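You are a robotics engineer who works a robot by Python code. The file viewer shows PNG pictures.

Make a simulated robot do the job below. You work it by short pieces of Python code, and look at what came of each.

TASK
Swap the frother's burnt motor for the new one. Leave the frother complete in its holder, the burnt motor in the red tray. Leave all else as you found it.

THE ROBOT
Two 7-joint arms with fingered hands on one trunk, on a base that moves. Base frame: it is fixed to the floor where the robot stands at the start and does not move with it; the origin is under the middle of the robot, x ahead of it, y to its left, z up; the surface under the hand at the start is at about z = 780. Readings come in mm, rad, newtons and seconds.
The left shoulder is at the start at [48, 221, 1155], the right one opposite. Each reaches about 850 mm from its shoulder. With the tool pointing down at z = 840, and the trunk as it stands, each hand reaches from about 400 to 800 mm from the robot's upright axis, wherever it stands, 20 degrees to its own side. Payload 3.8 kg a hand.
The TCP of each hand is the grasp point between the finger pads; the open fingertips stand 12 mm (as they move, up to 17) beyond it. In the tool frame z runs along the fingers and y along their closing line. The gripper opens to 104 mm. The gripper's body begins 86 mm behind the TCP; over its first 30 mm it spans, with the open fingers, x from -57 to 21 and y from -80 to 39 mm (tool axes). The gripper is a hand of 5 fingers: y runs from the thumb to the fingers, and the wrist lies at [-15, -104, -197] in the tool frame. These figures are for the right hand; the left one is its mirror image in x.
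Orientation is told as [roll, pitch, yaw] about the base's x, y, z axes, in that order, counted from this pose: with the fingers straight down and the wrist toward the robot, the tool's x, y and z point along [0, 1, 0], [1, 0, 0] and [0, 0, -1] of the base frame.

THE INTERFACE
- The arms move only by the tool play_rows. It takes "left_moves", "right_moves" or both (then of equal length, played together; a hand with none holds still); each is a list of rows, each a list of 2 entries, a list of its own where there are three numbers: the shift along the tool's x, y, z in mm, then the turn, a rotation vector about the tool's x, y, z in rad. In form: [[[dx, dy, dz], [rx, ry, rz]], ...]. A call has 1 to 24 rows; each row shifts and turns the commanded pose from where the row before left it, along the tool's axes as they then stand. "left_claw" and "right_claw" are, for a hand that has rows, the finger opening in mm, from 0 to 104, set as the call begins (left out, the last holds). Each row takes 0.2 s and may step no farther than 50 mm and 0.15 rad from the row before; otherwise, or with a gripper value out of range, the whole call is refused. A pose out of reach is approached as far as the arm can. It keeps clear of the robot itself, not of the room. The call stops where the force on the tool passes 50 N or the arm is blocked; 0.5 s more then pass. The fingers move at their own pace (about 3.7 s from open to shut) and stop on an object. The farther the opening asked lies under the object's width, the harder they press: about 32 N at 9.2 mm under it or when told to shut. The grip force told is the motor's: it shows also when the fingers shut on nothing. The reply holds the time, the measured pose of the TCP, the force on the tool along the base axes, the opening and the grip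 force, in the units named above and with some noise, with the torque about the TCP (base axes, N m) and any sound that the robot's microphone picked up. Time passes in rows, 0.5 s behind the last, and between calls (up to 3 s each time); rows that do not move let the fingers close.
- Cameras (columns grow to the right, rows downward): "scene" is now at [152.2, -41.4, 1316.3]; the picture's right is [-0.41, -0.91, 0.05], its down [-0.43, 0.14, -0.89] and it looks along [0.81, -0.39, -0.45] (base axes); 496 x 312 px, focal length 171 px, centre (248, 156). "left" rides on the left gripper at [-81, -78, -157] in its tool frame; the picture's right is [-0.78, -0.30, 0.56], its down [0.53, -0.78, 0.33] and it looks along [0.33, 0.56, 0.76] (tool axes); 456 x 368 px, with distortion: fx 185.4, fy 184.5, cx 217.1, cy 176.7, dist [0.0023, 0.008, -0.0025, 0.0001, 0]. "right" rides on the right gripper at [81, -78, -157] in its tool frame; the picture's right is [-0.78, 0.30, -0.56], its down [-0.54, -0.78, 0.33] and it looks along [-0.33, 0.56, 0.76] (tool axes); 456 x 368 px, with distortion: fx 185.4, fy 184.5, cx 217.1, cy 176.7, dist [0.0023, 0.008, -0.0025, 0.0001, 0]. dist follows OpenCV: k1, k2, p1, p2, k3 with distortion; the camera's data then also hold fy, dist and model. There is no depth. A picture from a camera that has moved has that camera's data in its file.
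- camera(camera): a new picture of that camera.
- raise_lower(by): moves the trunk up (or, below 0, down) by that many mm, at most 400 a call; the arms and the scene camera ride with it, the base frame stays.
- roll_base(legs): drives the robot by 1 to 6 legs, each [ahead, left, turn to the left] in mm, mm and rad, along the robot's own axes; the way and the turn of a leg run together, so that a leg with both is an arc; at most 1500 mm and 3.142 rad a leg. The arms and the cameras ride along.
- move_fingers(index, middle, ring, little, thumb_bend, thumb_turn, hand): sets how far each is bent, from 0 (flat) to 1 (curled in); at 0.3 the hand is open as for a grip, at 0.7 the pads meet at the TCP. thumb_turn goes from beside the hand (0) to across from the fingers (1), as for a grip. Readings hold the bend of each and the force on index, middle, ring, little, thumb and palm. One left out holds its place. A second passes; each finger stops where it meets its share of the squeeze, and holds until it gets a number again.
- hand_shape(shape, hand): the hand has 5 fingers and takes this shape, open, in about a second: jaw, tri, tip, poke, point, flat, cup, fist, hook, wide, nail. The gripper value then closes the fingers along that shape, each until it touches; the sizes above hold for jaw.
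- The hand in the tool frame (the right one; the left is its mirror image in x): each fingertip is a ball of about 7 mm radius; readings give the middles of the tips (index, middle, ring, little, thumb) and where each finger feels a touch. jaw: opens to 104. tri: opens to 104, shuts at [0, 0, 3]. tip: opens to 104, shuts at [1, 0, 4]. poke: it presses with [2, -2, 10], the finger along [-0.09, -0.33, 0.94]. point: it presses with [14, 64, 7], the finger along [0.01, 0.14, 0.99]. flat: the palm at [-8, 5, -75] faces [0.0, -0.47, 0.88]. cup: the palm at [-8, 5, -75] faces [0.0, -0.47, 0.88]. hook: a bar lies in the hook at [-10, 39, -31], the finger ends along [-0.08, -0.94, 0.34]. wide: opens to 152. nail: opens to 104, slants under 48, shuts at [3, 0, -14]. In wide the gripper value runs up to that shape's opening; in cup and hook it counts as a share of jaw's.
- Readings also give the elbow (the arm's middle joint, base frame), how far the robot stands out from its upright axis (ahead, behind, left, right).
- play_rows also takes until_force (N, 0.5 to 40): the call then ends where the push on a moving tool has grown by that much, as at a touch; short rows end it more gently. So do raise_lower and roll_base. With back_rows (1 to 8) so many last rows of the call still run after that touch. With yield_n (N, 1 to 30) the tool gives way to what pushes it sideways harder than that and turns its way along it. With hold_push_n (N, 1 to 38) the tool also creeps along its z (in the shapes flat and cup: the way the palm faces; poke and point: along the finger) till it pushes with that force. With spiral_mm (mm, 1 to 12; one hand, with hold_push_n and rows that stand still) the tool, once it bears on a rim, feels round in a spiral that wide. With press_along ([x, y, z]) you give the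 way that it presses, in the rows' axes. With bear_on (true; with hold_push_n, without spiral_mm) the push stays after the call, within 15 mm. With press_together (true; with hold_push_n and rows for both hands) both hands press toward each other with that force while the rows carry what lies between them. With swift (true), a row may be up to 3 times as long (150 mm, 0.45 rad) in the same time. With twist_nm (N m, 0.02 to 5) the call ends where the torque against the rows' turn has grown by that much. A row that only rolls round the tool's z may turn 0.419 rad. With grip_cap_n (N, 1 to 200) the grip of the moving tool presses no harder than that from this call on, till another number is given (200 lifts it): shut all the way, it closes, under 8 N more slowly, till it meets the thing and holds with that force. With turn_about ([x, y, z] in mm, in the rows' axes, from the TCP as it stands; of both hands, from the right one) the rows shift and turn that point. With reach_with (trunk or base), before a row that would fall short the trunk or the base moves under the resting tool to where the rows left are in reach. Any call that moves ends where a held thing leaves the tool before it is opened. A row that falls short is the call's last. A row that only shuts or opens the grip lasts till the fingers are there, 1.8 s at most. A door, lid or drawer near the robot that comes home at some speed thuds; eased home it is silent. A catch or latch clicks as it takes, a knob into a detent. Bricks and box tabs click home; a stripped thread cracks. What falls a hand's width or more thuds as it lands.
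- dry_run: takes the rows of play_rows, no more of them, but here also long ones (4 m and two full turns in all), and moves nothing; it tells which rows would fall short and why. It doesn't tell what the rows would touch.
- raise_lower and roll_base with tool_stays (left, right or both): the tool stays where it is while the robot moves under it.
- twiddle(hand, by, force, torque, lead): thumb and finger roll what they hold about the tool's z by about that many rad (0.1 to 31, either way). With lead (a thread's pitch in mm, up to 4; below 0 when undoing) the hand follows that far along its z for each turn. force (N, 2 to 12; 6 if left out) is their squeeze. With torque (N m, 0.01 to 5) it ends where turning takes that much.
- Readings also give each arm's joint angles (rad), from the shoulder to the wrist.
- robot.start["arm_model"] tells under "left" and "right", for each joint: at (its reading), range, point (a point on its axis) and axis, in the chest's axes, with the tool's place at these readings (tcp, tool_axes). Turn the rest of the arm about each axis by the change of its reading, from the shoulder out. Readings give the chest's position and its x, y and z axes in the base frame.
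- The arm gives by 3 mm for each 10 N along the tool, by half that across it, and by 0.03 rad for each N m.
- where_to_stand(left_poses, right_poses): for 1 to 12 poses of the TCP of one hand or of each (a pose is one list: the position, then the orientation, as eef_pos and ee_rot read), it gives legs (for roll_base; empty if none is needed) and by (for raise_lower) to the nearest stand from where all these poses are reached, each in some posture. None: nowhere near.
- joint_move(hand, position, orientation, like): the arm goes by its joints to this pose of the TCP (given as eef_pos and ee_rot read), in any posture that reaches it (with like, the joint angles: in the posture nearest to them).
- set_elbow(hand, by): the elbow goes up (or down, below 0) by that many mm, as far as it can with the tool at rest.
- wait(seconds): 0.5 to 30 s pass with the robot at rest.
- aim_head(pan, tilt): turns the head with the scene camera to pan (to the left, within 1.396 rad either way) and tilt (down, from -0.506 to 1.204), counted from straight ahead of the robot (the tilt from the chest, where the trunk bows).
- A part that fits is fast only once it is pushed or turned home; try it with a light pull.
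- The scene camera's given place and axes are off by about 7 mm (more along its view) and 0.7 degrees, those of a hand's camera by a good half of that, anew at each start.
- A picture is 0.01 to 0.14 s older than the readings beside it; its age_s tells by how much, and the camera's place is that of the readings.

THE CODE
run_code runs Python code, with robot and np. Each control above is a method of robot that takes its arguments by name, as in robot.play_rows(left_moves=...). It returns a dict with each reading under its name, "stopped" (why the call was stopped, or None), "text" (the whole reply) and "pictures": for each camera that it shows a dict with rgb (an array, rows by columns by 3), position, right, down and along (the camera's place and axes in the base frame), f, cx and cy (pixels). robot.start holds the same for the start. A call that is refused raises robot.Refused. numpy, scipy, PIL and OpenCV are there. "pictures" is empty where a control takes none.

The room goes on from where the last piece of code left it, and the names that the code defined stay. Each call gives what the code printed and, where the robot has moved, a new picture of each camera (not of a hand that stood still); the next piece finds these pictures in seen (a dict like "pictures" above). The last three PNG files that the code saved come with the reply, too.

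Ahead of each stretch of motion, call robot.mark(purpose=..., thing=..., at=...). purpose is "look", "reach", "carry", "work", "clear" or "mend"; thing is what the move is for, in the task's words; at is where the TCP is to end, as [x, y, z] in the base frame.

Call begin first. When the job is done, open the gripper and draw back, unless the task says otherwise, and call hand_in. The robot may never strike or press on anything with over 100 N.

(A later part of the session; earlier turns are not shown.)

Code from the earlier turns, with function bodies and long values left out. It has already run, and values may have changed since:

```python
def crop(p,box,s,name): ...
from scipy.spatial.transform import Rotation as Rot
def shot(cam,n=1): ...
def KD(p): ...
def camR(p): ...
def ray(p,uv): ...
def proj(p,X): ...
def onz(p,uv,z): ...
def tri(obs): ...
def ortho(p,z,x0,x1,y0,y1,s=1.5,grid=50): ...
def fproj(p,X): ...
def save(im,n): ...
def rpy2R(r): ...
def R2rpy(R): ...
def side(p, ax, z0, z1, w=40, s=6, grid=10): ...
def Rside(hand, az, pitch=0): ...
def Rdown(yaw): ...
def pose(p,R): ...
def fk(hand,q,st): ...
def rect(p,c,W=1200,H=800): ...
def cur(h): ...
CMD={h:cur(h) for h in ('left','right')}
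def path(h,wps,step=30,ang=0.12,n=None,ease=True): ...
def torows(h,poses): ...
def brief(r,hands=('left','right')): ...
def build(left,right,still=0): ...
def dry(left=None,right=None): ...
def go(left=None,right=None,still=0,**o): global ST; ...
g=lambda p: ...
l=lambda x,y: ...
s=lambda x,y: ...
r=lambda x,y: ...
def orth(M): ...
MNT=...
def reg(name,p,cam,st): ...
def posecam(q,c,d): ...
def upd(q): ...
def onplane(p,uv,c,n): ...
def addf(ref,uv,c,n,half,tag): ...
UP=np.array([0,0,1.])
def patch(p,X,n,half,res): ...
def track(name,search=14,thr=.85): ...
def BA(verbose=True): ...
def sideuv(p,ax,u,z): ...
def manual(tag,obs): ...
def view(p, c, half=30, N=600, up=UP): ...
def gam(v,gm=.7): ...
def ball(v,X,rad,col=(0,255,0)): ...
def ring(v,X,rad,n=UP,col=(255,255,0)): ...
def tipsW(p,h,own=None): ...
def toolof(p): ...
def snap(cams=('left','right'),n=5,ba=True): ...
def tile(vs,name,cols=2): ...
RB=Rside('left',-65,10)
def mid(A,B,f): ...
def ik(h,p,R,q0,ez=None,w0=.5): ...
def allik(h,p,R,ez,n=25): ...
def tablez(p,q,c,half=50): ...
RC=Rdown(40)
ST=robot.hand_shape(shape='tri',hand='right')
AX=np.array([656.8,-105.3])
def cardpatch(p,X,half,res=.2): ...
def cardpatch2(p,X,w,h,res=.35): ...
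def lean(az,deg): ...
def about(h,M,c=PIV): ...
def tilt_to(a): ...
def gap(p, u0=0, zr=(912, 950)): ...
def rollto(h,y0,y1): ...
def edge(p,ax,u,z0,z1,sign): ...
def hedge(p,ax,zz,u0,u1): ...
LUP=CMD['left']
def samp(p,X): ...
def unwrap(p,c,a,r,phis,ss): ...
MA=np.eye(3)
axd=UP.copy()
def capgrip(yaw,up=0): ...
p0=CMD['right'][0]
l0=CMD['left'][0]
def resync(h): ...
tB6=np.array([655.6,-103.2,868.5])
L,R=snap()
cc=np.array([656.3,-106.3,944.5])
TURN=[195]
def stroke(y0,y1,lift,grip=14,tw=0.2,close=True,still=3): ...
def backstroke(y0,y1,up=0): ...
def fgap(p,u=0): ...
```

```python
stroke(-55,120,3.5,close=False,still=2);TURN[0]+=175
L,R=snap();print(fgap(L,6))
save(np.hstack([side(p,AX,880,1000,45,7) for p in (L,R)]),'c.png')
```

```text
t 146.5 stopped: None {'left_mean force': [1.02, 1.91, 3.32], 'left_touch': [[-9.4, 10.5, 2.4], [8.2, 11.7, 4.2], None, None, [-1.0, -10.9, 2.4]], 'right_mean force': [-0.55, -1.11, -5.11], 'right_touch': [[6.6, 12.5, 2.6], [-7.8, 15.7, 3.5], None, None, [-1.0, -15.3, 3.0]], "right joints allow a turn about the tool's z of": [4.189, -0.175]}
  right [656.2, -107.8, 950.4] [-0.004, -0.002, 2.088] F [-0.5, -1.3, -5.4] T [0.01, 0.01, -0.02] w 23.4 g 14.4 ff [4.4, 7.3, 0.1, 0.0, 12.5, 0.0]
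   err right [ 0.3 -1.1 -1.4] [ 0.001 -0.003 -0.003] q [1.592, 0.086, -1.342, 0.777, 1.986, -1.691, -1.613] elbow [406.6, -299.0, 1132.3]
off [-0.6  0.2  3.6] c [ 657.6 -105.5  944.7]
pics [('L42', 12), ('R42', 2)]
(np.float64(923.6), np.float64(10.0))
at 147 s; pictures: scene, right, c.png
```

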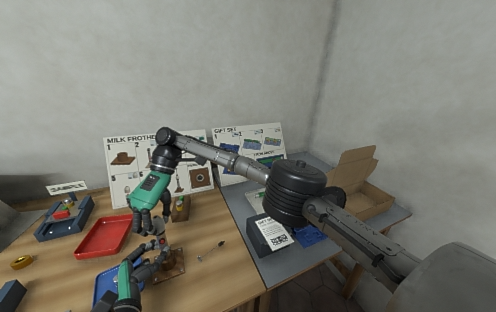

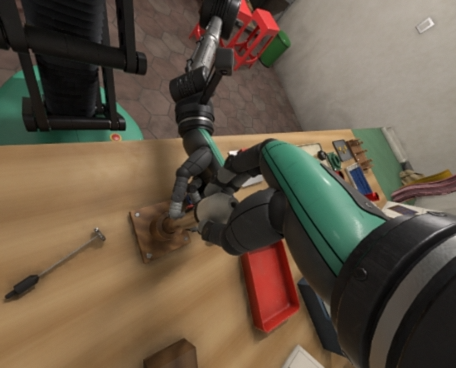

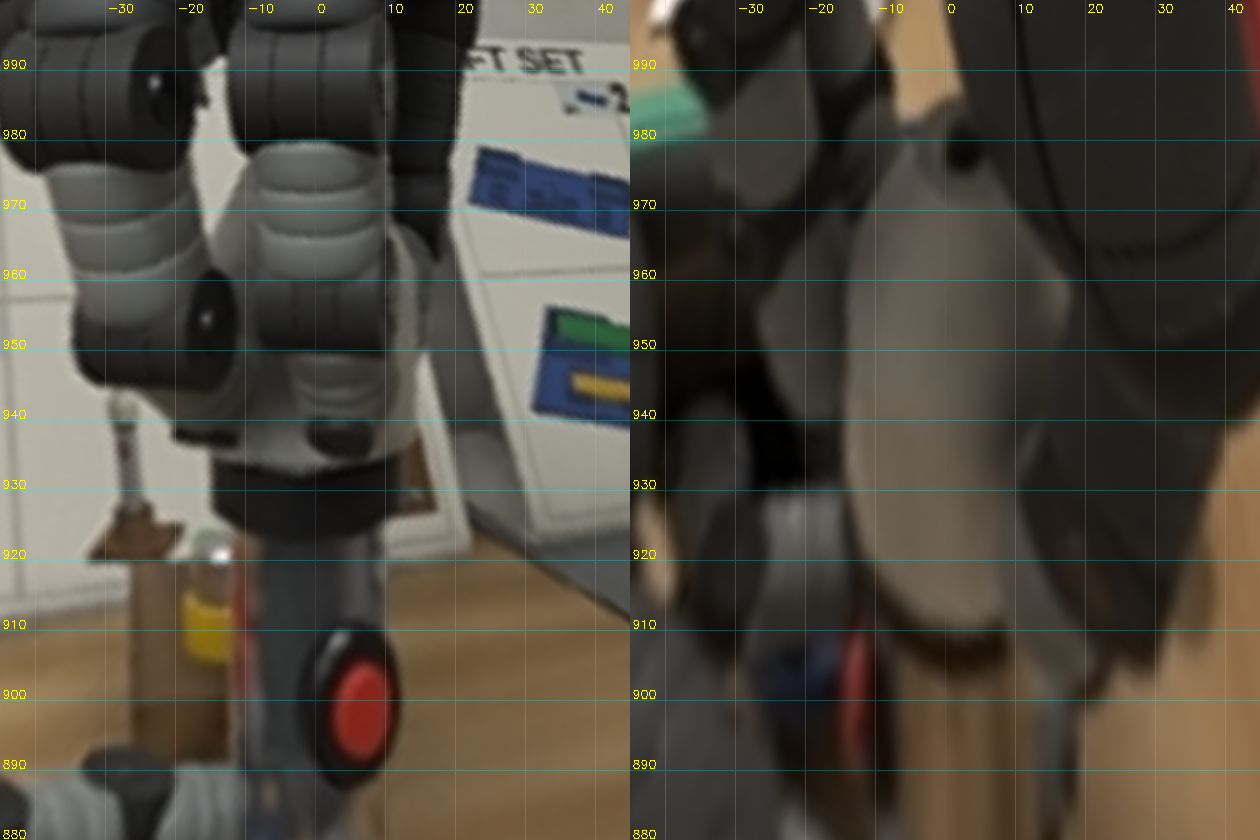

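```python
for k in range(2):
    cc[2]+=.5
    backstroke(120,-55)
    L,=snap(('left',));print('GAP',fgap(L,3))
    stroke(-55,120,3.2,still=2);TURN[0]+=175
    if ST['stopped'] or ST['right_mean force'][2]>-1.2: break
L,R=snap();print(TURN,fgap(L,6))
save(np.hstack([side(p,AX,880,1000,45,7) for p in (L,R)]),'c.png')
```

```text
t 149.0 stopped: None {'left_mean force': [1.12, 0.68, 0.56], 'left_touch': [[-9.1, 10.8, 2.7], [7.9, 11.5, 3.9], None, None, [-0.8, -10.6, 3.6]], 'right_mean force': [-0.51, -0.31, -0.8], "right joints allow a turn about the tool's z of": [4.189, -0.175]}
  right [656.9, -109.0, 950.1] [-0.004, -0.002, 2.088] F [-0.3, -0.3, 0.1] T [-0.03, -0.04, 0.0] w 42.0 g 0.1 ff [0.1, 0.0, 0.1, 0.0, 0.0, 0.0]
   err right [ 1.  -2.3 -1.7] [ 0.001 -0.003 -0.003] q [1.592, 0.08, -1.342, 0.77, 1.984, -1.691, -1.616] elbow [410.0, -297.1, 1130.3]
t 151.5 stopped: None {'left_touch': [[-9.4, 10.8, 3.1], [7.6, 11.1, 3.7], None, None, [-0.3, -11.1, 2.5]], "right joints allow a turn about the tool's z of": [1.222, -3.316]}
  right [655.5, -104.2, 950.9] [-0.001, -0.003, -0.957] F [-0.3, -0.2, 0.0] T [0.02, -0.02, -0.02] w 42.0 g 0.0 ff [0.0, 0.0, 0.1, 0.1, 0.0, 0.0]
   err right [-0.8  2.1  2.4] [-0.003 -0.001  0.003] q [1.682, 0.115, -1.578, 1.473, 0.963, -1.848, 1.97] elbow [408.0, -305.0, 1151.5]
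pics [('L43', 13)]
GAP (np.float64(920.65), np.float64(9.75))
t 153.9 stopped: None {'left_mean force': [-1.18, 0.95, 0.03], 'left_touch': [[-8.3, 10.8, 2.3], [7.7, 10.1, 3.5], None, None, [-0.3, -11.4, 2.9]], 'right_mean force': [0.55, -0.62, -0.04], 'right_touch': [[7.8, 15.3, 3.6], [-7.0, 16.8, 3.0], None, None, [-0.1, -14.7, 1.9]], "right joints allow a turn about the tool's z of": [1.222, -3.316]}
  right [655.2, -104.5, 949.5] [-0.007, -0.003, -0.954] F [2.5, -0.3, 0.2] T [0.0, -0.04, -0.01] w 27.2 g 9.3 ff [5.8, 2.9, 0.0, 0.0, 8.1, 0.1]
   err right [-1.1  1.8  1. ] [-0.006  0.004  0.006] q [1.681, 0.115, -1.578, 1.47, 0.963, -1.848, 1.967] elbow [408.0, -305.0, 1151.5]
t 159.0 stopped: None {'left_mean force': [0.37, 1.95, -0.07], 'left_touch': [[-9.2, 11.0, 3.2], [7.3, 10.6, 3.9], None, None, [-0.9, -10.6, 2.3]], 'right_mean force': [-0.13, -1.05, -0.95], 'right_touch': [[6.9, 15.5, 4.0], [-7.2, 16.2, 4.1], None, None, [-0.2, -14.5, 2.6]], "right joints allow a turn about the tool's z of": [4.189, -0.175]}
  right [656.4, -108.3, 951.2] [-0.014, -0.007, 2.097] F [-0.8, -0.8, -0.8] T [-0.05, 0.01, 0.0] w 24.7 g 9.7 ff [5.6, 2.2, 0.1, 0.0, 8.6, 0.1]
   err right [-0.7 -1.7 -1.1] [ 0.007 -0.005 -0.002] q [1.592, 0.082, -1.337, 0.77, 1.988, -1.693, -1.628] elbow [407.7, -294.3, 1131.3]
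off [0.6 0.7 3.1] c [ 656.3 -104.1  946. ]
pics [('L44', 12), ('R44', 2)]
[545] (np.float64(922.35), np.float64(10.75))
at 159 s; pictures: scene, c.png
```

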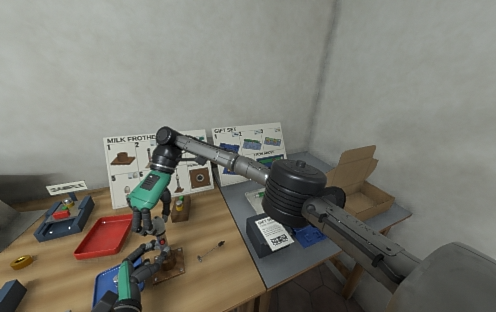

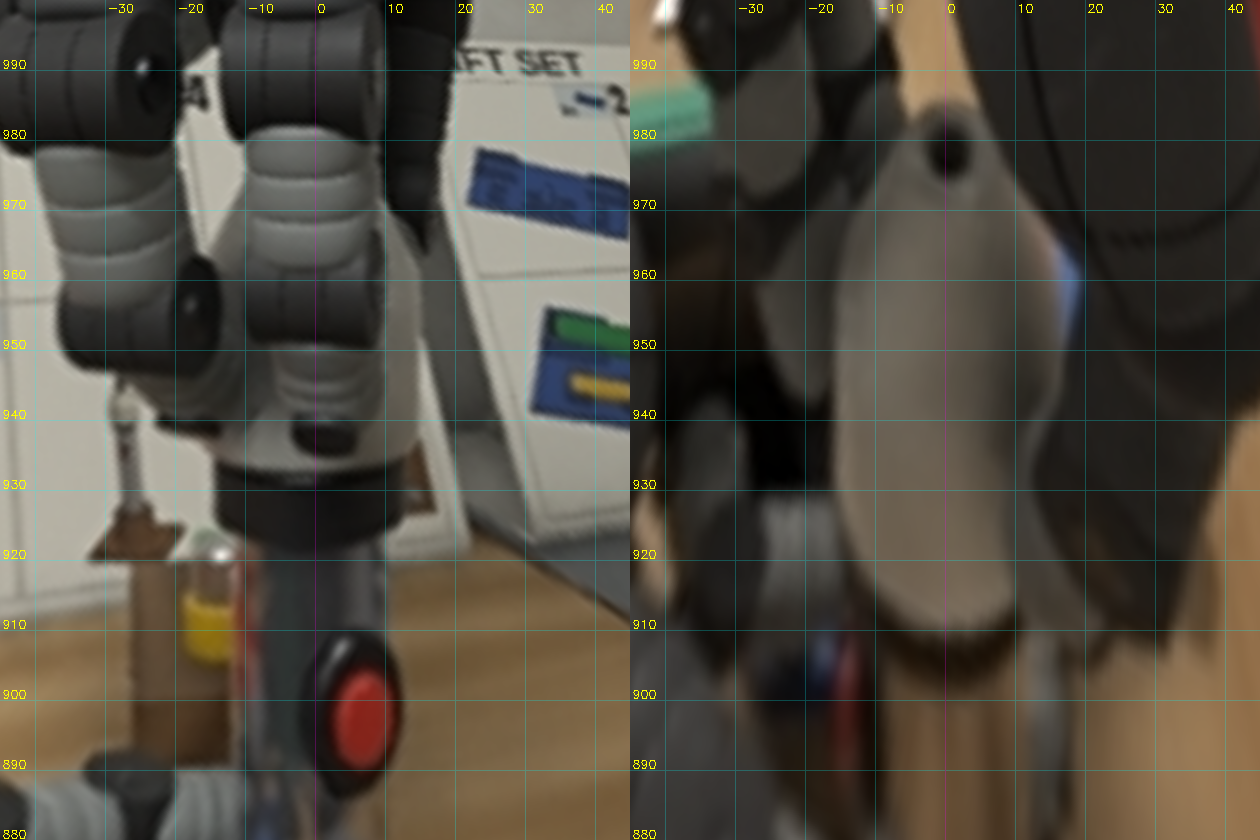

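```python
go(right=path('right',[(CMD['right'][0]+[0,0,4],None)],n=2),still=2,until_force=8)
L,R=snap();print(TURN,fgap(L,6))
save(np.hstack([side(p,AX,880,1000,45,7) for p in (L,R)]),'c.png')
```

```text
t 160.1 stopped: None {'left_mean force': [1.14, 1.85, 3.71], 'left_touch': [[-8.3, 11.5, 2.4], [7.6, 11.2, 4.2], None, None, [-0.6, -11.3, 3.7]], 'right_mean force': [-0.59, -0.98, -5.55], 'right_touch': [[6.9, 15.1, 3.6], [-7.4, 16.6, 3.4], None, None, [0.4, -14.3, 3.0]], "right joints allow a turn about the tool's z of": [4.189, -0.175]}
  right [657.5, -108.0, 954.4] [-0.012, -0.007, 2.096] F [-1.3, -1.8, -5.8] T [-0.01, -0.02, 0.01] w 25.5 g 14.3 ff [7.8, 3.9, 0.0, 0.1, 12.0, 0.0]
   err right [ 0.4 -1.4 -1.9] [ 0.006 -0.003 -0.003] q [1.595, 0.079, -1.333, 0.763, 1.988, -1.698, -1.627] elbow [410.9, -295.5, 1135.3]
pics [('L45', 13), ('R45', 2)]
[545] (np.float64(924.3), np.float64(11.0))
at 160 s; pictures: scene, c.png
```

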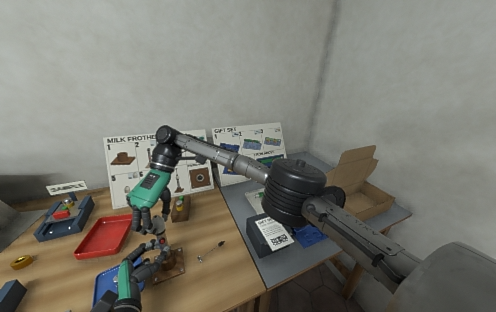

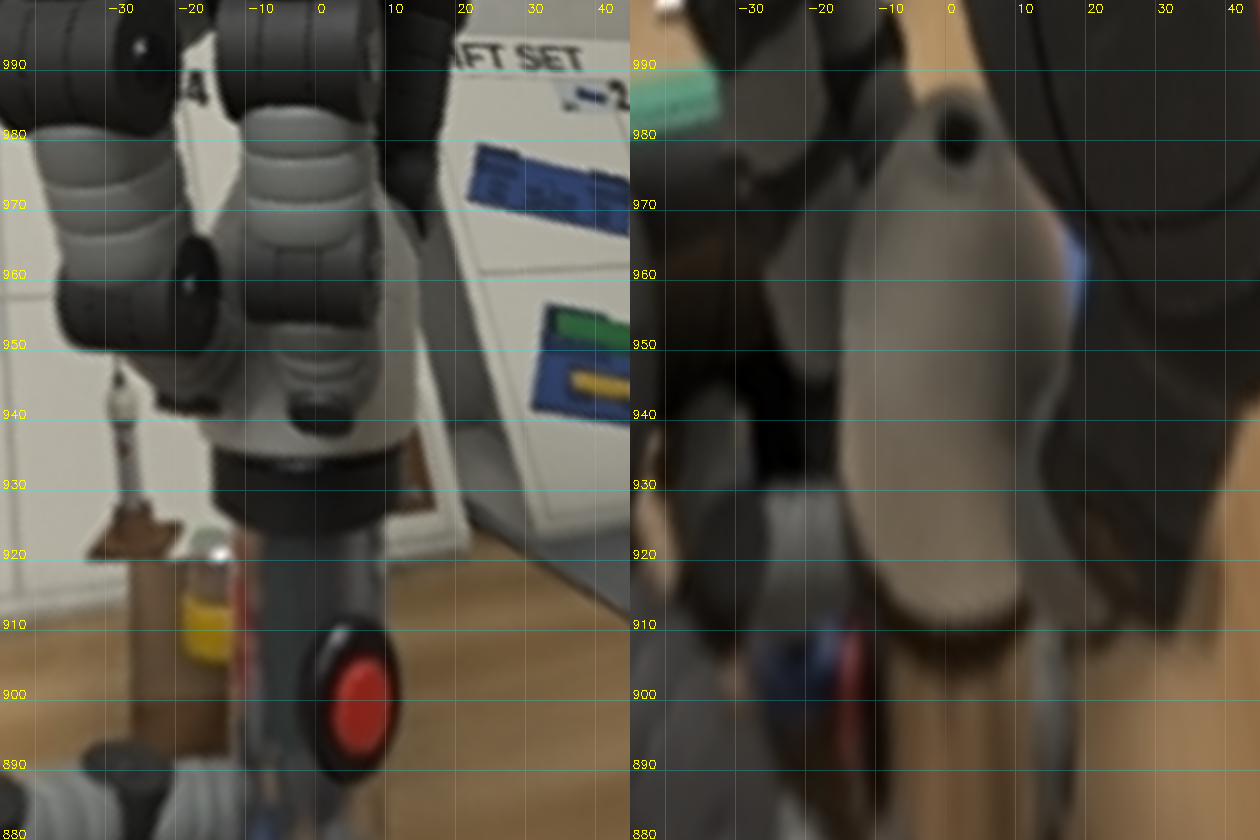

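```python
import io,contextlib
def quiet(f,*a,**k):
    b=io.StringIO()
    with contextlib.redirect_stdout(b): r=f(*a,**k)
    if ST['stopped'] or 'heard' in b.getvalue(): print(b.getvalue())
    return r
for k in range(2):
    cc[2]+=.6
    quiet(backstroke,120,-55)
    L,=snap(('left',));g0=fgap(L,3);print('GAP',g0)
    quiet(stroke,-55,120,5,still=2);TURN[0]+=175
    L,=snap(('left',));g1=fgap(L,6);print('GAP',g1,ST['right_mean force'],ST['left_mean force'],ST['right_wrist_torque'],ST['right_eef_pos'])
    if ST['stopped'] or g1[1]-g0[1]>2: break
L,R=snap();print(TURN)
save(np.hstack([side(p,AX,880,1000,45,7) for p in (L,R)]),'c.png')
```

```text
pics [('L46', 14)]
GAP (np.float64(921.0), np.float64(11.45))
pics [('L47', 12)]
GAP (np.float64(922.4), np.float64(11.75)) [-0.06, -1.37, -3.03] [0.61, 2.04, 2.06] [-0.02, -0.02, -0.03] [660.3, -106.6, 954.5]
pics [('L48', 13)]
GAP (np.float64(919.3), np.float64(11.9))
pics [('L49', 12)]
GAP (np.float64(922.2), np.float64(12.5)) [0.17, -1.74, -4.01] [0.34, 2.72, 2.51] [-0.03, 0.0, -0.04] [656.1, -106.9, 954.0]
pics [('L50', 12), ('R50', 2)]
[895]
at 184 s; pictures: scene, c.png
```

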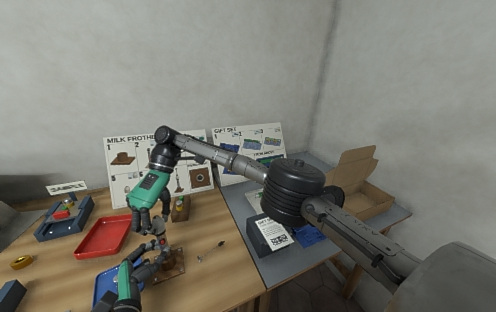

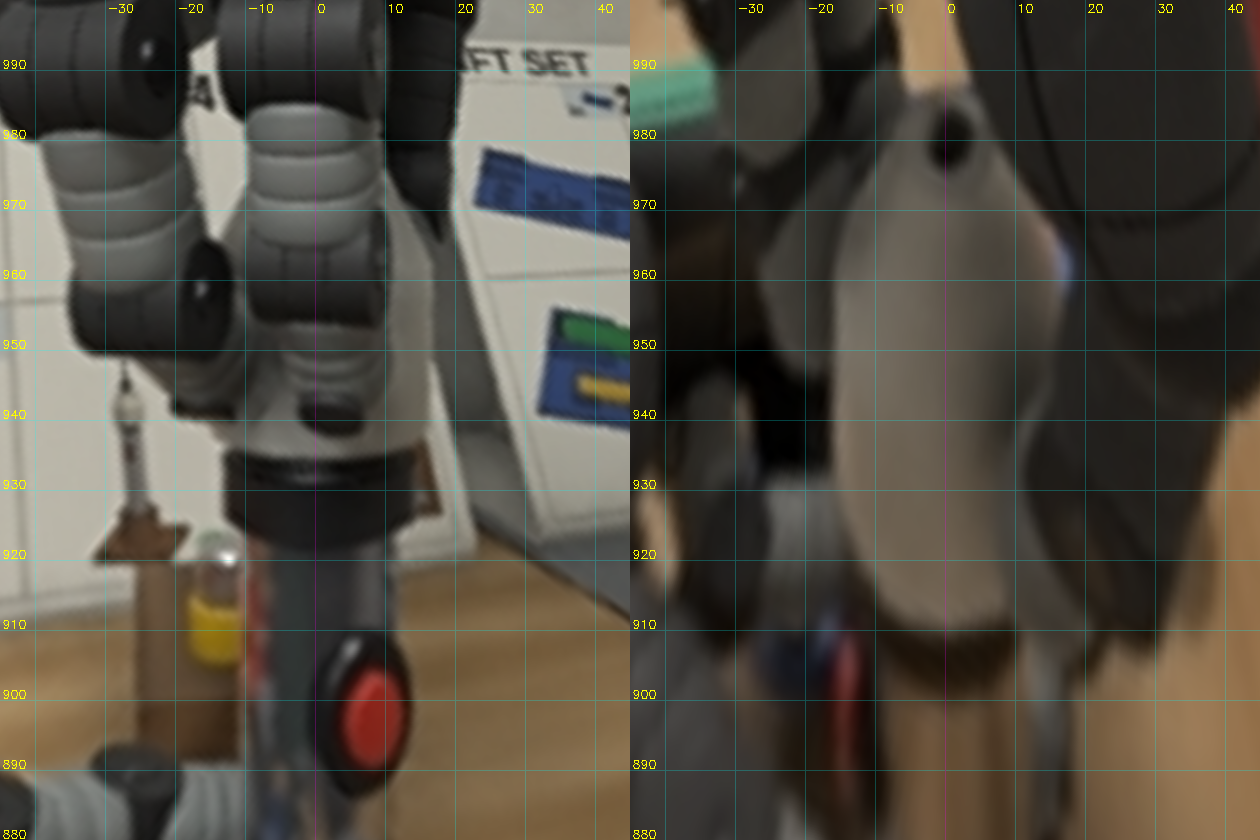

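```python
def fgap(p,u=0):
    uu=u+np.arange(-3,3.1,.5);a=edge(p,AX,uu,915,928,-1);b=edge(p,AX,uu,a+5,a+21,1);return round(float(a),2),round(float(b-a),2)
for k in range(2):
    cc[2]+=.7
    quiet(backstroke,120,-55)
    L,=snap(('left',));g0=fgap(L,3);print('GAP',g0)
    quiet(stroke,-55,120,5,still=2);TURN[0]+=175
    L,=snap(('left',));g1=fgap(L,6);print('GAP',g1,ST['right_mean force'],ST['left_mean force'],ST['right_wrist_torque'],ST['right_eef_pos'])
    if ST['stopped'] or g1[1]-g0[1]>1.5 or ST['right_mean force'][2]>-1: break
L,R=snap();print(TURN)
save(np.hstack([side(p,AX,880,1000,45,7) for p in (L,R)]),'c.png')
```

```text
pics [('L51', 14)]
GAP (919.7, 12.85)
pics [('L52', 11)]
GAP (920.75, 13.3) [0.63, -0.69, -4.69] [-1.49, 0.64, 3.23] [-0.01, -0.03, -0.04] [655.5, -106.9, 954.3]
pics [('L53', 13)]
GAP (919.25, 13.65)
pics [('L54', 12)]
GAP (921.55, 18.3) [-0.11, -0.47, -0.3] [-0.17, 1.52, 0.1] [0.01, 0.0, -0.01] [657.8, -105.2, 957.2]
pics [('L55', 12), ('R55', 2)]
[1245]
at 208 s; pictures: scene, right, c.png
```

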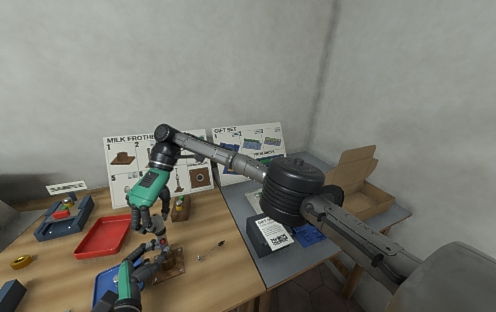

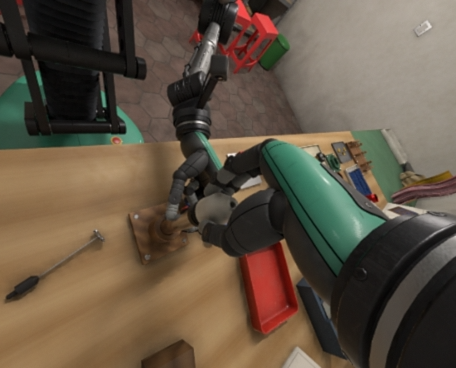

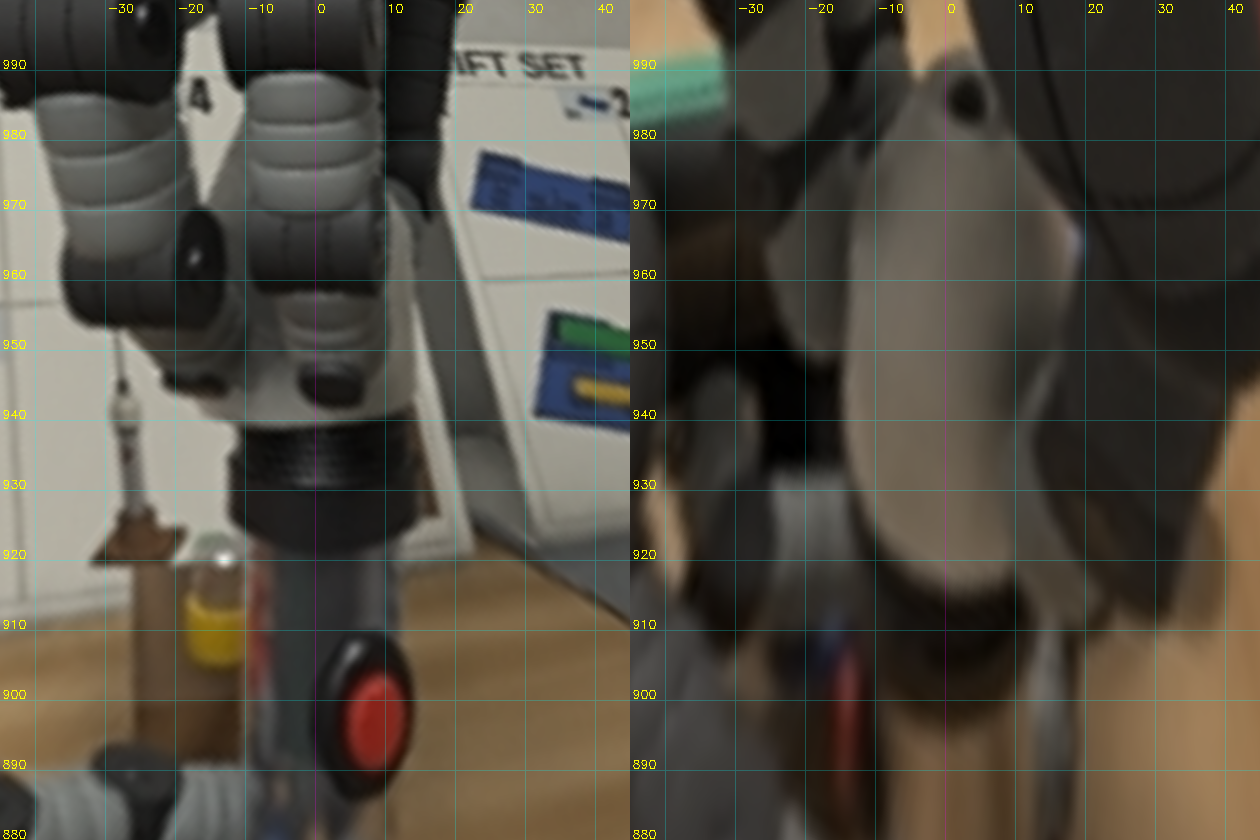

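```python
robot.mark(purpose='carry',thing="frother's nose cap",at=[705,-235,796])
resync('right');p0,Ra=CMD['right']
go(right=path('right',[(p0+[-.7,-.5,24],Ra),(p0+[-.7,-.5,48],Rdown(95))],step=7,ang=.12))
L,R,S=snap(('left','right','scene'))
save(np.hstack([side(p,AX,900,1010,30,7,5) for p in (L,R,S)]),'c.png')
```

```text
t 210.4 stopped: None {'left_touch': [[-10.6, 11.0, 3.1], [7.6, 10.9, 4.0], None, None, [-1.4, -10.8, 2.4]], 'right_touch': [[5.4, 14.8, 4.1], [-7.2, 16.5, 4.2], None, None, [-0.6, -14.5, 3.7]], "right joints allow a turn about the tool's z of": [3.665, -0.698]}
  right [656.8, -107.3, 1005.8] [0.004, 0.003, 1.655] F [0.2, -0.6, -0.7] T [0.03, -0.02, 0.01] w 23.9 g 9.8 ff [5.1, 4.8, 0.1, 0.1, 8.7, 0.0]
   err right [ 1.  -0.4  0.5] [-0.003  0.004 -0.003] q [1.649, 0.284, -1.323, 1.107, 1.993, -1.459, -1.087] elbow [390.1, -350.2, 1149.1]
pics [('L56', 16), ('R56', 6), ('S56', 14)]
at 210 s; pictures: scene, right, c.png
```

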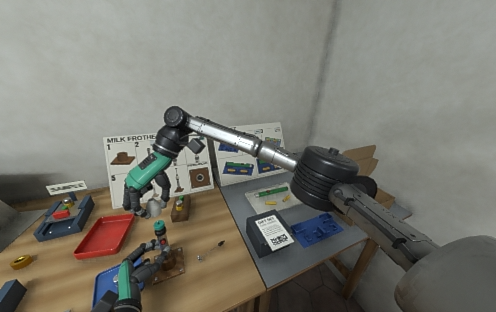

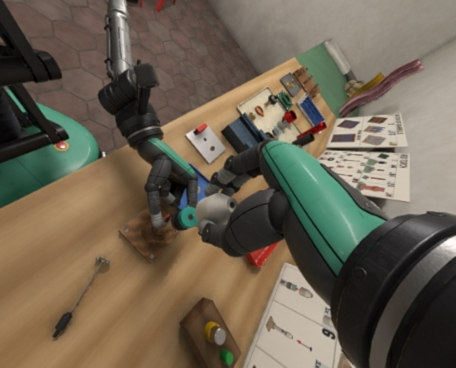

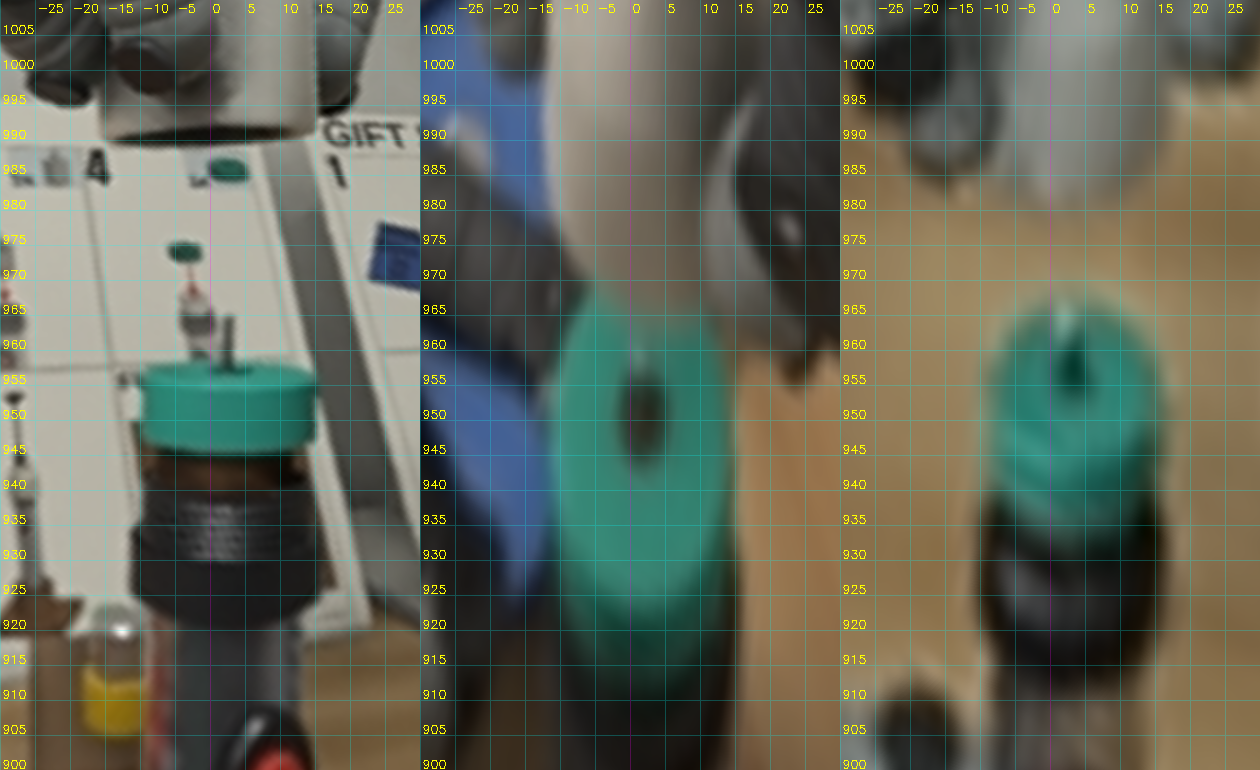

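```python
SEALREF=dict(L=L,R=R)
CAPXY=np.array([700,-235.])
go(right=path('right',[([680,-190,990],Rdown(70)),([698,-233,900],Rdown(47)),([*CAPXY,806],Rdown(40))],step=26))
go(right=path('right',[([*CAPXY,791],None)],n=10,ease=False),until_force=2.5)
L,R=snap()
tile([gam(view(p,[*CAPXY,800],50,600)) for p in (L,R)],'a.png')
```

```text
t 213.7 stopped: None {'left_touch': [[-9.2, 11.3, 3.5], [8.3, 10.7, 3.8], None, None, [-1.5, -11.1, 3.1]], 'right_touch': [[5.3, 13.5, 3.5], [-7.7, 16.0, 3.2], None, None, [-0.9, -15.5, 2.8]], "right joints allow a turn about the tool's z of": [2.443, -0.873]}
  right [699.8, -236.1, 806.5] [0.003, 0.008, 0.7] F [-0.1, 0.0, -0.7] T [-0.01, -0.02, 0.01] w 23.9 g 9.2 ff [5.2, 4.8, 0.1, 0.0, 8.8, 0.1]
   err right [-0.2 -1.1  0.5] [-0.003  0.008  0.002] q [1.393, 0.59, -1.538, 1.264, 1.6, -0.754, -0.389] elbow [327.1, -420.1, 1080.7]
t 216.2 stopped: stopped in row 10 (right hand): the force on the tool changed by as much as was asked; the commanded pose now lies on the row's line, as far along as the tool got {'left_touch': [[-9.9, 10.6, 3.0], [8.5, 11.0, 3.6], None, None, [-1.0, -11.1, 3.5]], 'right_touch': [[5.2, 14.5, 4.2], [-6.3, 15.9, 4.2], None, None, [-1.1, -14.8, 2.8]], "right joints allow a turn about the tool's z of": [2.443, -0.873], 'stopped in row 10 (right hand)': "the force on the tool changed by as much as was asked; the commanded pose now lies on the row's line, as far along as the tool got"}
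  right [698.9, -236.7, 794.3] [0.001, 0.006, 0.701] F [-0.4, -0.4, 0.7] T [-0.05, 0.0, -0.02] w 25.4 g 11.9 ff [6.0, 6.7, 0.0, 0.1, 11.3, 0.0]
   err right [-1.1 -1.7  3.3] [-0.003  0.005  0.003] q [1.372, 0.581, -1.538, 1.246, 1.595, -0.738, -0.4] elbow [329.2, -421.7, 1072.4]
pics [('L57', 17), ('R57', 11)]
at 216 s; pictures: scene, right, a.png
```

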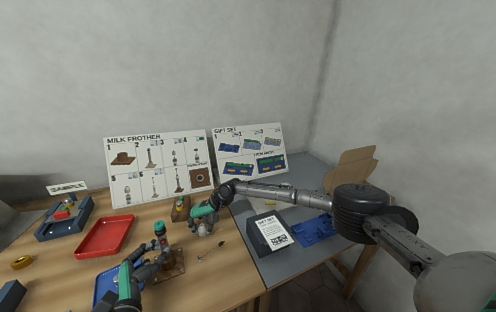

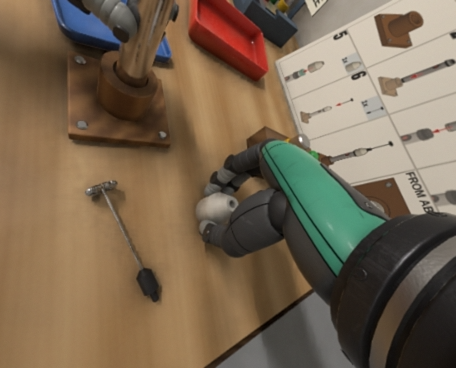

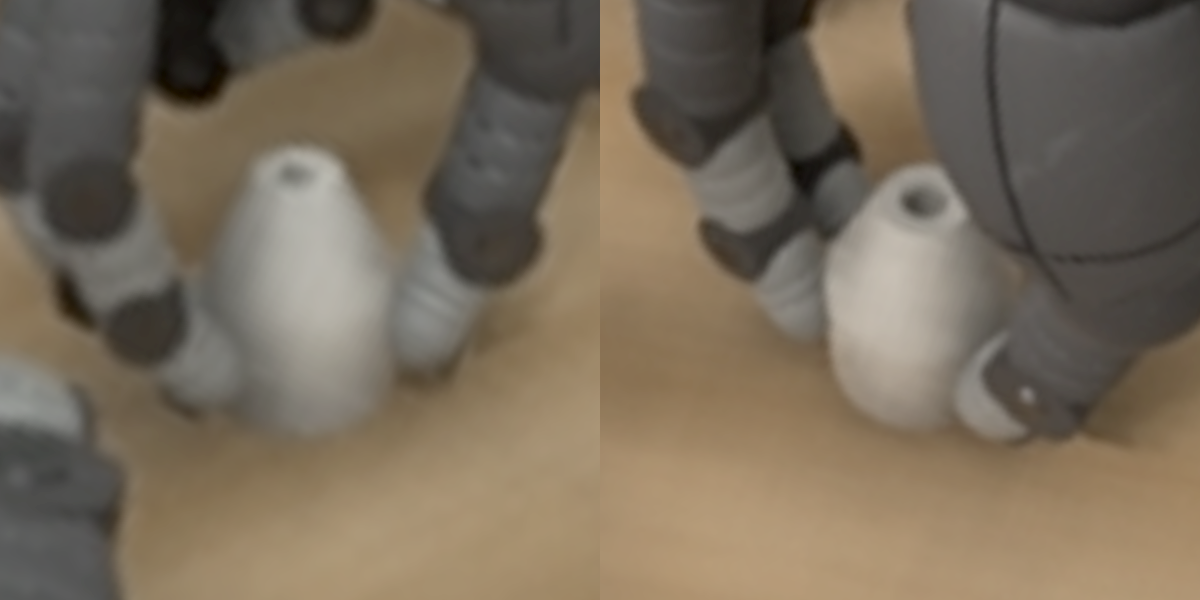

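```python
robot.mark(purpose='clear',thing="frother's nose cap",at=[699,-236,850])
go(right=[],still=1,right_claw=44);resync('right');CAPPOSE=CMD['right']
sl=tri([(SEALREF['L'],sideuv(SEALREF['L'],AX,2.6,957.3)),(SEALREF['R'],sideuv(SEALREF['R'],AX,1.7,950.7))]);print(sl);sl=sl[0]
robot.mark(purpose='reach',thing="green ring on the motor",at=[float(sl[0]),float(sl[1]),956])
p0=CMD['right'][0]
go(right=path('right',[(p0+[0,0,55],RC),([685,-200,955],RC),([*sl[:2]+[5,-18],990],RC),([*sl[:2],978],RC)],step=24))
L,R=snap()
save(np.hstack([side(p,sl,915,1000,40,8,5) for p in (L,R)]),'c.png')
```

```text
t 217.9 stopped: None {'left_mean force': [-0.29, 0.76, 0.14], 'left_touch': [[-10.4, 10.9, 3.9], [8.5, 11.5, 4.1], None, None, [-2.1, -10.7, 2.8]], 'right_mean force': [-0.03, -0.15, 0.57], "right joints allow a turn about the tool's z of": [2.443, -0.873]}
  right [699.0, -236.6, 793.8] [0.0, 0.009, 0.699] F [-1.0, -0.1, -0.1] T [-0.02, 0.01, -0.01] w 44.1 g 0.0 ff [0.1, 0.0, 0.0, 0.0, 0.0, 0.0]
   err right [ 0.1  0.1 -0.5] [-0.003  0.002 -0.002] q [1.372, 0.579, -1.538, 1.246, 1.597, -0.738, -0.401] elbow [327.2, -419.3, 1073.5]
(array([ 656.3, -108.6,  956.9]), [0.3, 0.3])
t 221.2 stopped: None {'left_touch': [[-10.0, 11.8, 2.5], [8.0, 11.3, 3.8], None, None, [-1.3, -11.1, 1.8]], "right joints allow a turn about the tool's z of": [2.793, -1.745]}
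  right [657.6, -107.6, 981.8] [0.001, -0.001, 0.692] F [0.6, 0.5, -0.3] T [0.0, 0.0, 0.0] w 44.1 g 0.1 ff [0.1, 0.0, 0.1, 0.0, 0.0, 0.0]
   err right [1.3 1.  3.8] [ 0.001 -0.    -0.006] q [1.702, 0.541, -1.508, 1.658, 1.457, -0.995, 0.199] elbow [349.7, -414.4, 1157.4]
pics [('L58', 14), ('R58', 14)]
at 221 s; pictures: scene, right, c.png
```

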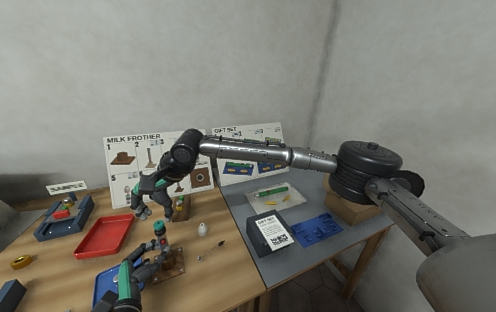

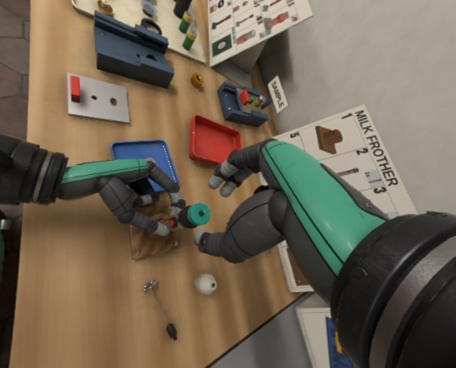

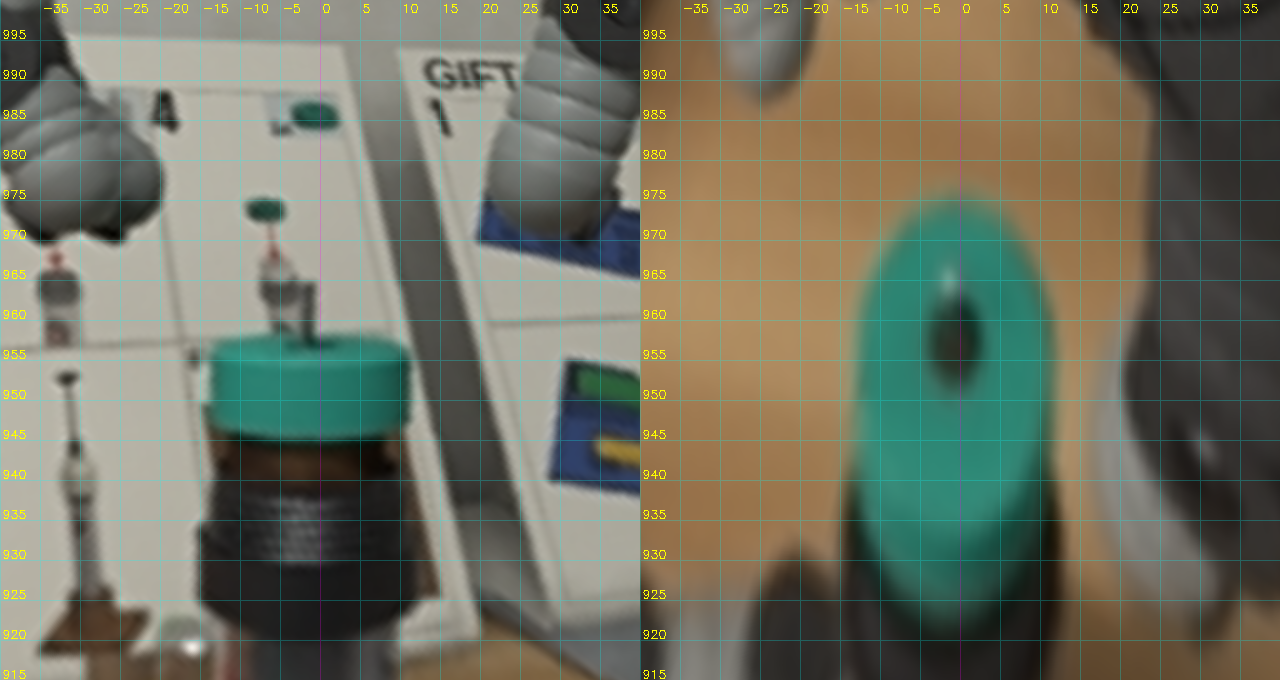

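```python
sl2=tri([(L,sideuv(L,sl,-1.2,957.2)),(R,sideuv(R,sl,-.6,957.5))]);print(sl2);sl=sl2[0]
def syncpic(p):
    h=p['cam'];t,Rr=toolof(p);a,Ra=cur(h);CMD[h]=(0.7*t+0.3*a,orth(Rr+Ra));return CMD[h][0]
print(syncpic(R))
tS=np.array([sl[0],sl[1],955.6])-RC@[0,-1,0]
go(right=path('right',[(tS,RC)],n=5),right_claw=32)
L,R=snap();T=tipsW(R,'right');print(T[[0,1,4]],(T[0]+T[1]+2*T[4])/4)
save(np.hstack([side(p,sl,915,1000,40,8,5) for p in (L,R)]),'c.png')
```

```text
(array([ 656.8, -107.8,  957.1]), [0.3, 0.3])
[ 657.1530692  -107.69317599  980.95768095]
t 222.7 stopped: None {'left_touch': [[-9.5, 10.8, 3.5], [8.4, 11.2, 5.3], None, None, [-1.2, -11.0, 2.6]], "right joints allow a turn about the tool's z of": [2.793, -1.571]}
  right [657.8, -108.2, 952.4] [0.002, -0.002, 0.698] F [-1.0, 0.4, -0.1] T [-0.03, -0.01, 0.0] w 31.7 g 0.0 ff [0.0, 0.1, 0.1, 0.1, 0.1, 0.0]
   err right [ 0.2 -1.  -3.2] [ 0.003 -0.    -0.   ] q [1.655, 0.545, -1.525, 1.658, 1.419, -0.955, 0.19] elbow [351.2, -413.5, 1146.7]
pics [('L59', 13), ('R59', 12)]
[[ 668.89211844  -86.80120382  949.31652957]
 [ 679.40577142  -99.78092721  949.67692088]
 [ 638.05847764 -123.94652809  950.50458663]] [ 656.10371128 -108.6187968   950.00065593]
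at 223 s; pictures: scene, right, c.png
```

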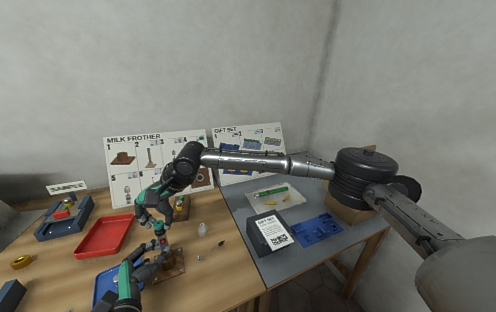

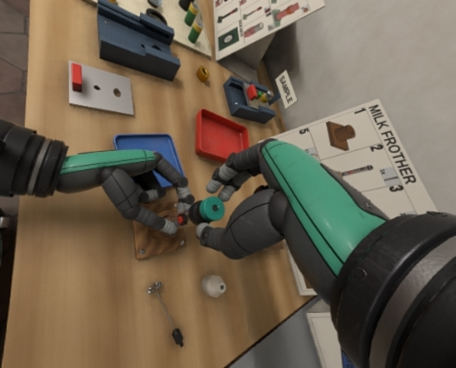

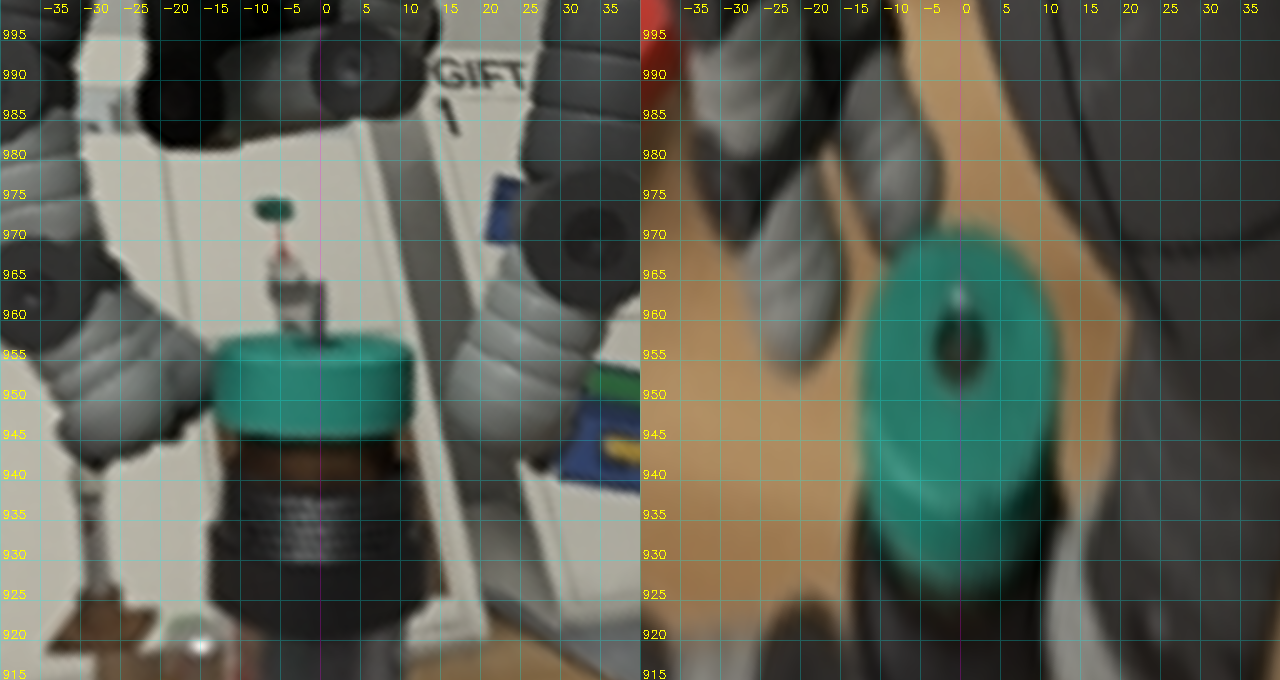

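```python
tS=tS+[.6,.8,2.0]
go(right=path('right',[(tS,RC)],n=1),still=7,right_claw=0,grip_cap_n=12)
print(ST['right_fingertips'])
L,R=snap();SEALG=dict(L=L,R=R);print(syncpic(R))
save(np.hstack([side(p,sl,915,1000,40,8,5) for p in (L,R)]),'b.png')
robot.mark(purpose='work',thing="green ring on the motor",at=[float(v) for v in CMD['right'][0]+[0,0,12]])
go(right=path('right',[(CMD['right'][0]+[0,0,11],None)],n=6,ease=False),still=2,until_force=7)
L,R=snap()
save(np.hstack([side(p,sl,915,1000,40,8,5) for p in (L,R)]),'c.png')
```

```text
t 224.8 stopped: None {'left_mean force': [-0.01, 0.92, 0.13], 'left_touch': [[-10.8, 11.0, 3.2], [8.2, 10.3, 3.6], None, None, [-0.5, -11.6, 2.6]], 'right_mean force': [-0.25, -0.04, -0.2], 'right_touch': [[6.8, 11.3, 4.7], [-6.2, 10.6, 3.8], None, None, [0.9, -13.2, 3.4]], "right joints allow a turn about the tool's z of": [2.793, -1.571]}
  right [657.4, -105.3, 956.1] [0.002, -0.002, 0.698] F [-0.3, 0.4, 0.4] T [-0.01, 0.04, 0.05] w 16.9 g 11.8 ff [6.7, 5.9, 0.1, 0.1, 11.4, 0.1]
   err right [-0.8  1.1 -1.5] [ 0.003 -0.    -0.   ] q [1.658, 0.539, -1.524, 1.656, 1.422, -0.96, 0.192] elbow [347.0, -415.6, 1145.3]
[[9.0, 14.3, 3.9], [-8.3, 14.0, 4.6], [-24.9, -5.8, -63.8], [-36.5, -5.7, -69.9], [0.9, -17.4, 3.2]]
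pics [('L60', 13), ('R60', 12)]
[ 657.0290121  -106.16787045  956.0824206 ]
t 226.6 stopped: None {'left_mean force': [0.39, 1.06, -0.22], 'left_touch': [[-9.7, 11.4, 3.3], [8.0, 11.1, 3.9], None, None, [-0.8, -10.8, 2.3]], 'right_mean force': [0.1, 0.09, 0.04], 'right_touch': [[6.8, 11.4, 3.7], [-5.7, 10.0, 2.6], None, None, [1.3, -12.1, 2.9]], "right joints allow a turn about the tool's z of": [2.793, -1.571]}
  right [658.9, -106.4, 967.0] [0.002, -0.002, 0.698] F [-0.7, 0.8, -0.1] T [-0.01, -0.03, -0.01] w 17.4 g 11.9 ff [6.6, 4.5, 0.0, 0.0, 10.7, 0.1]
   err right [ 1.9 -0.2 -0.1] [ 0. -0. -0.] q [1.672, 0.538, -1.508, 1.655, 1.438, -0.981, 0.188] elbow [349.6, -414.5, 1150.3]
pics [('L61', 13), ('R61', 13)]
at 227 s; pictures: scene, right, b.png, c.png
```

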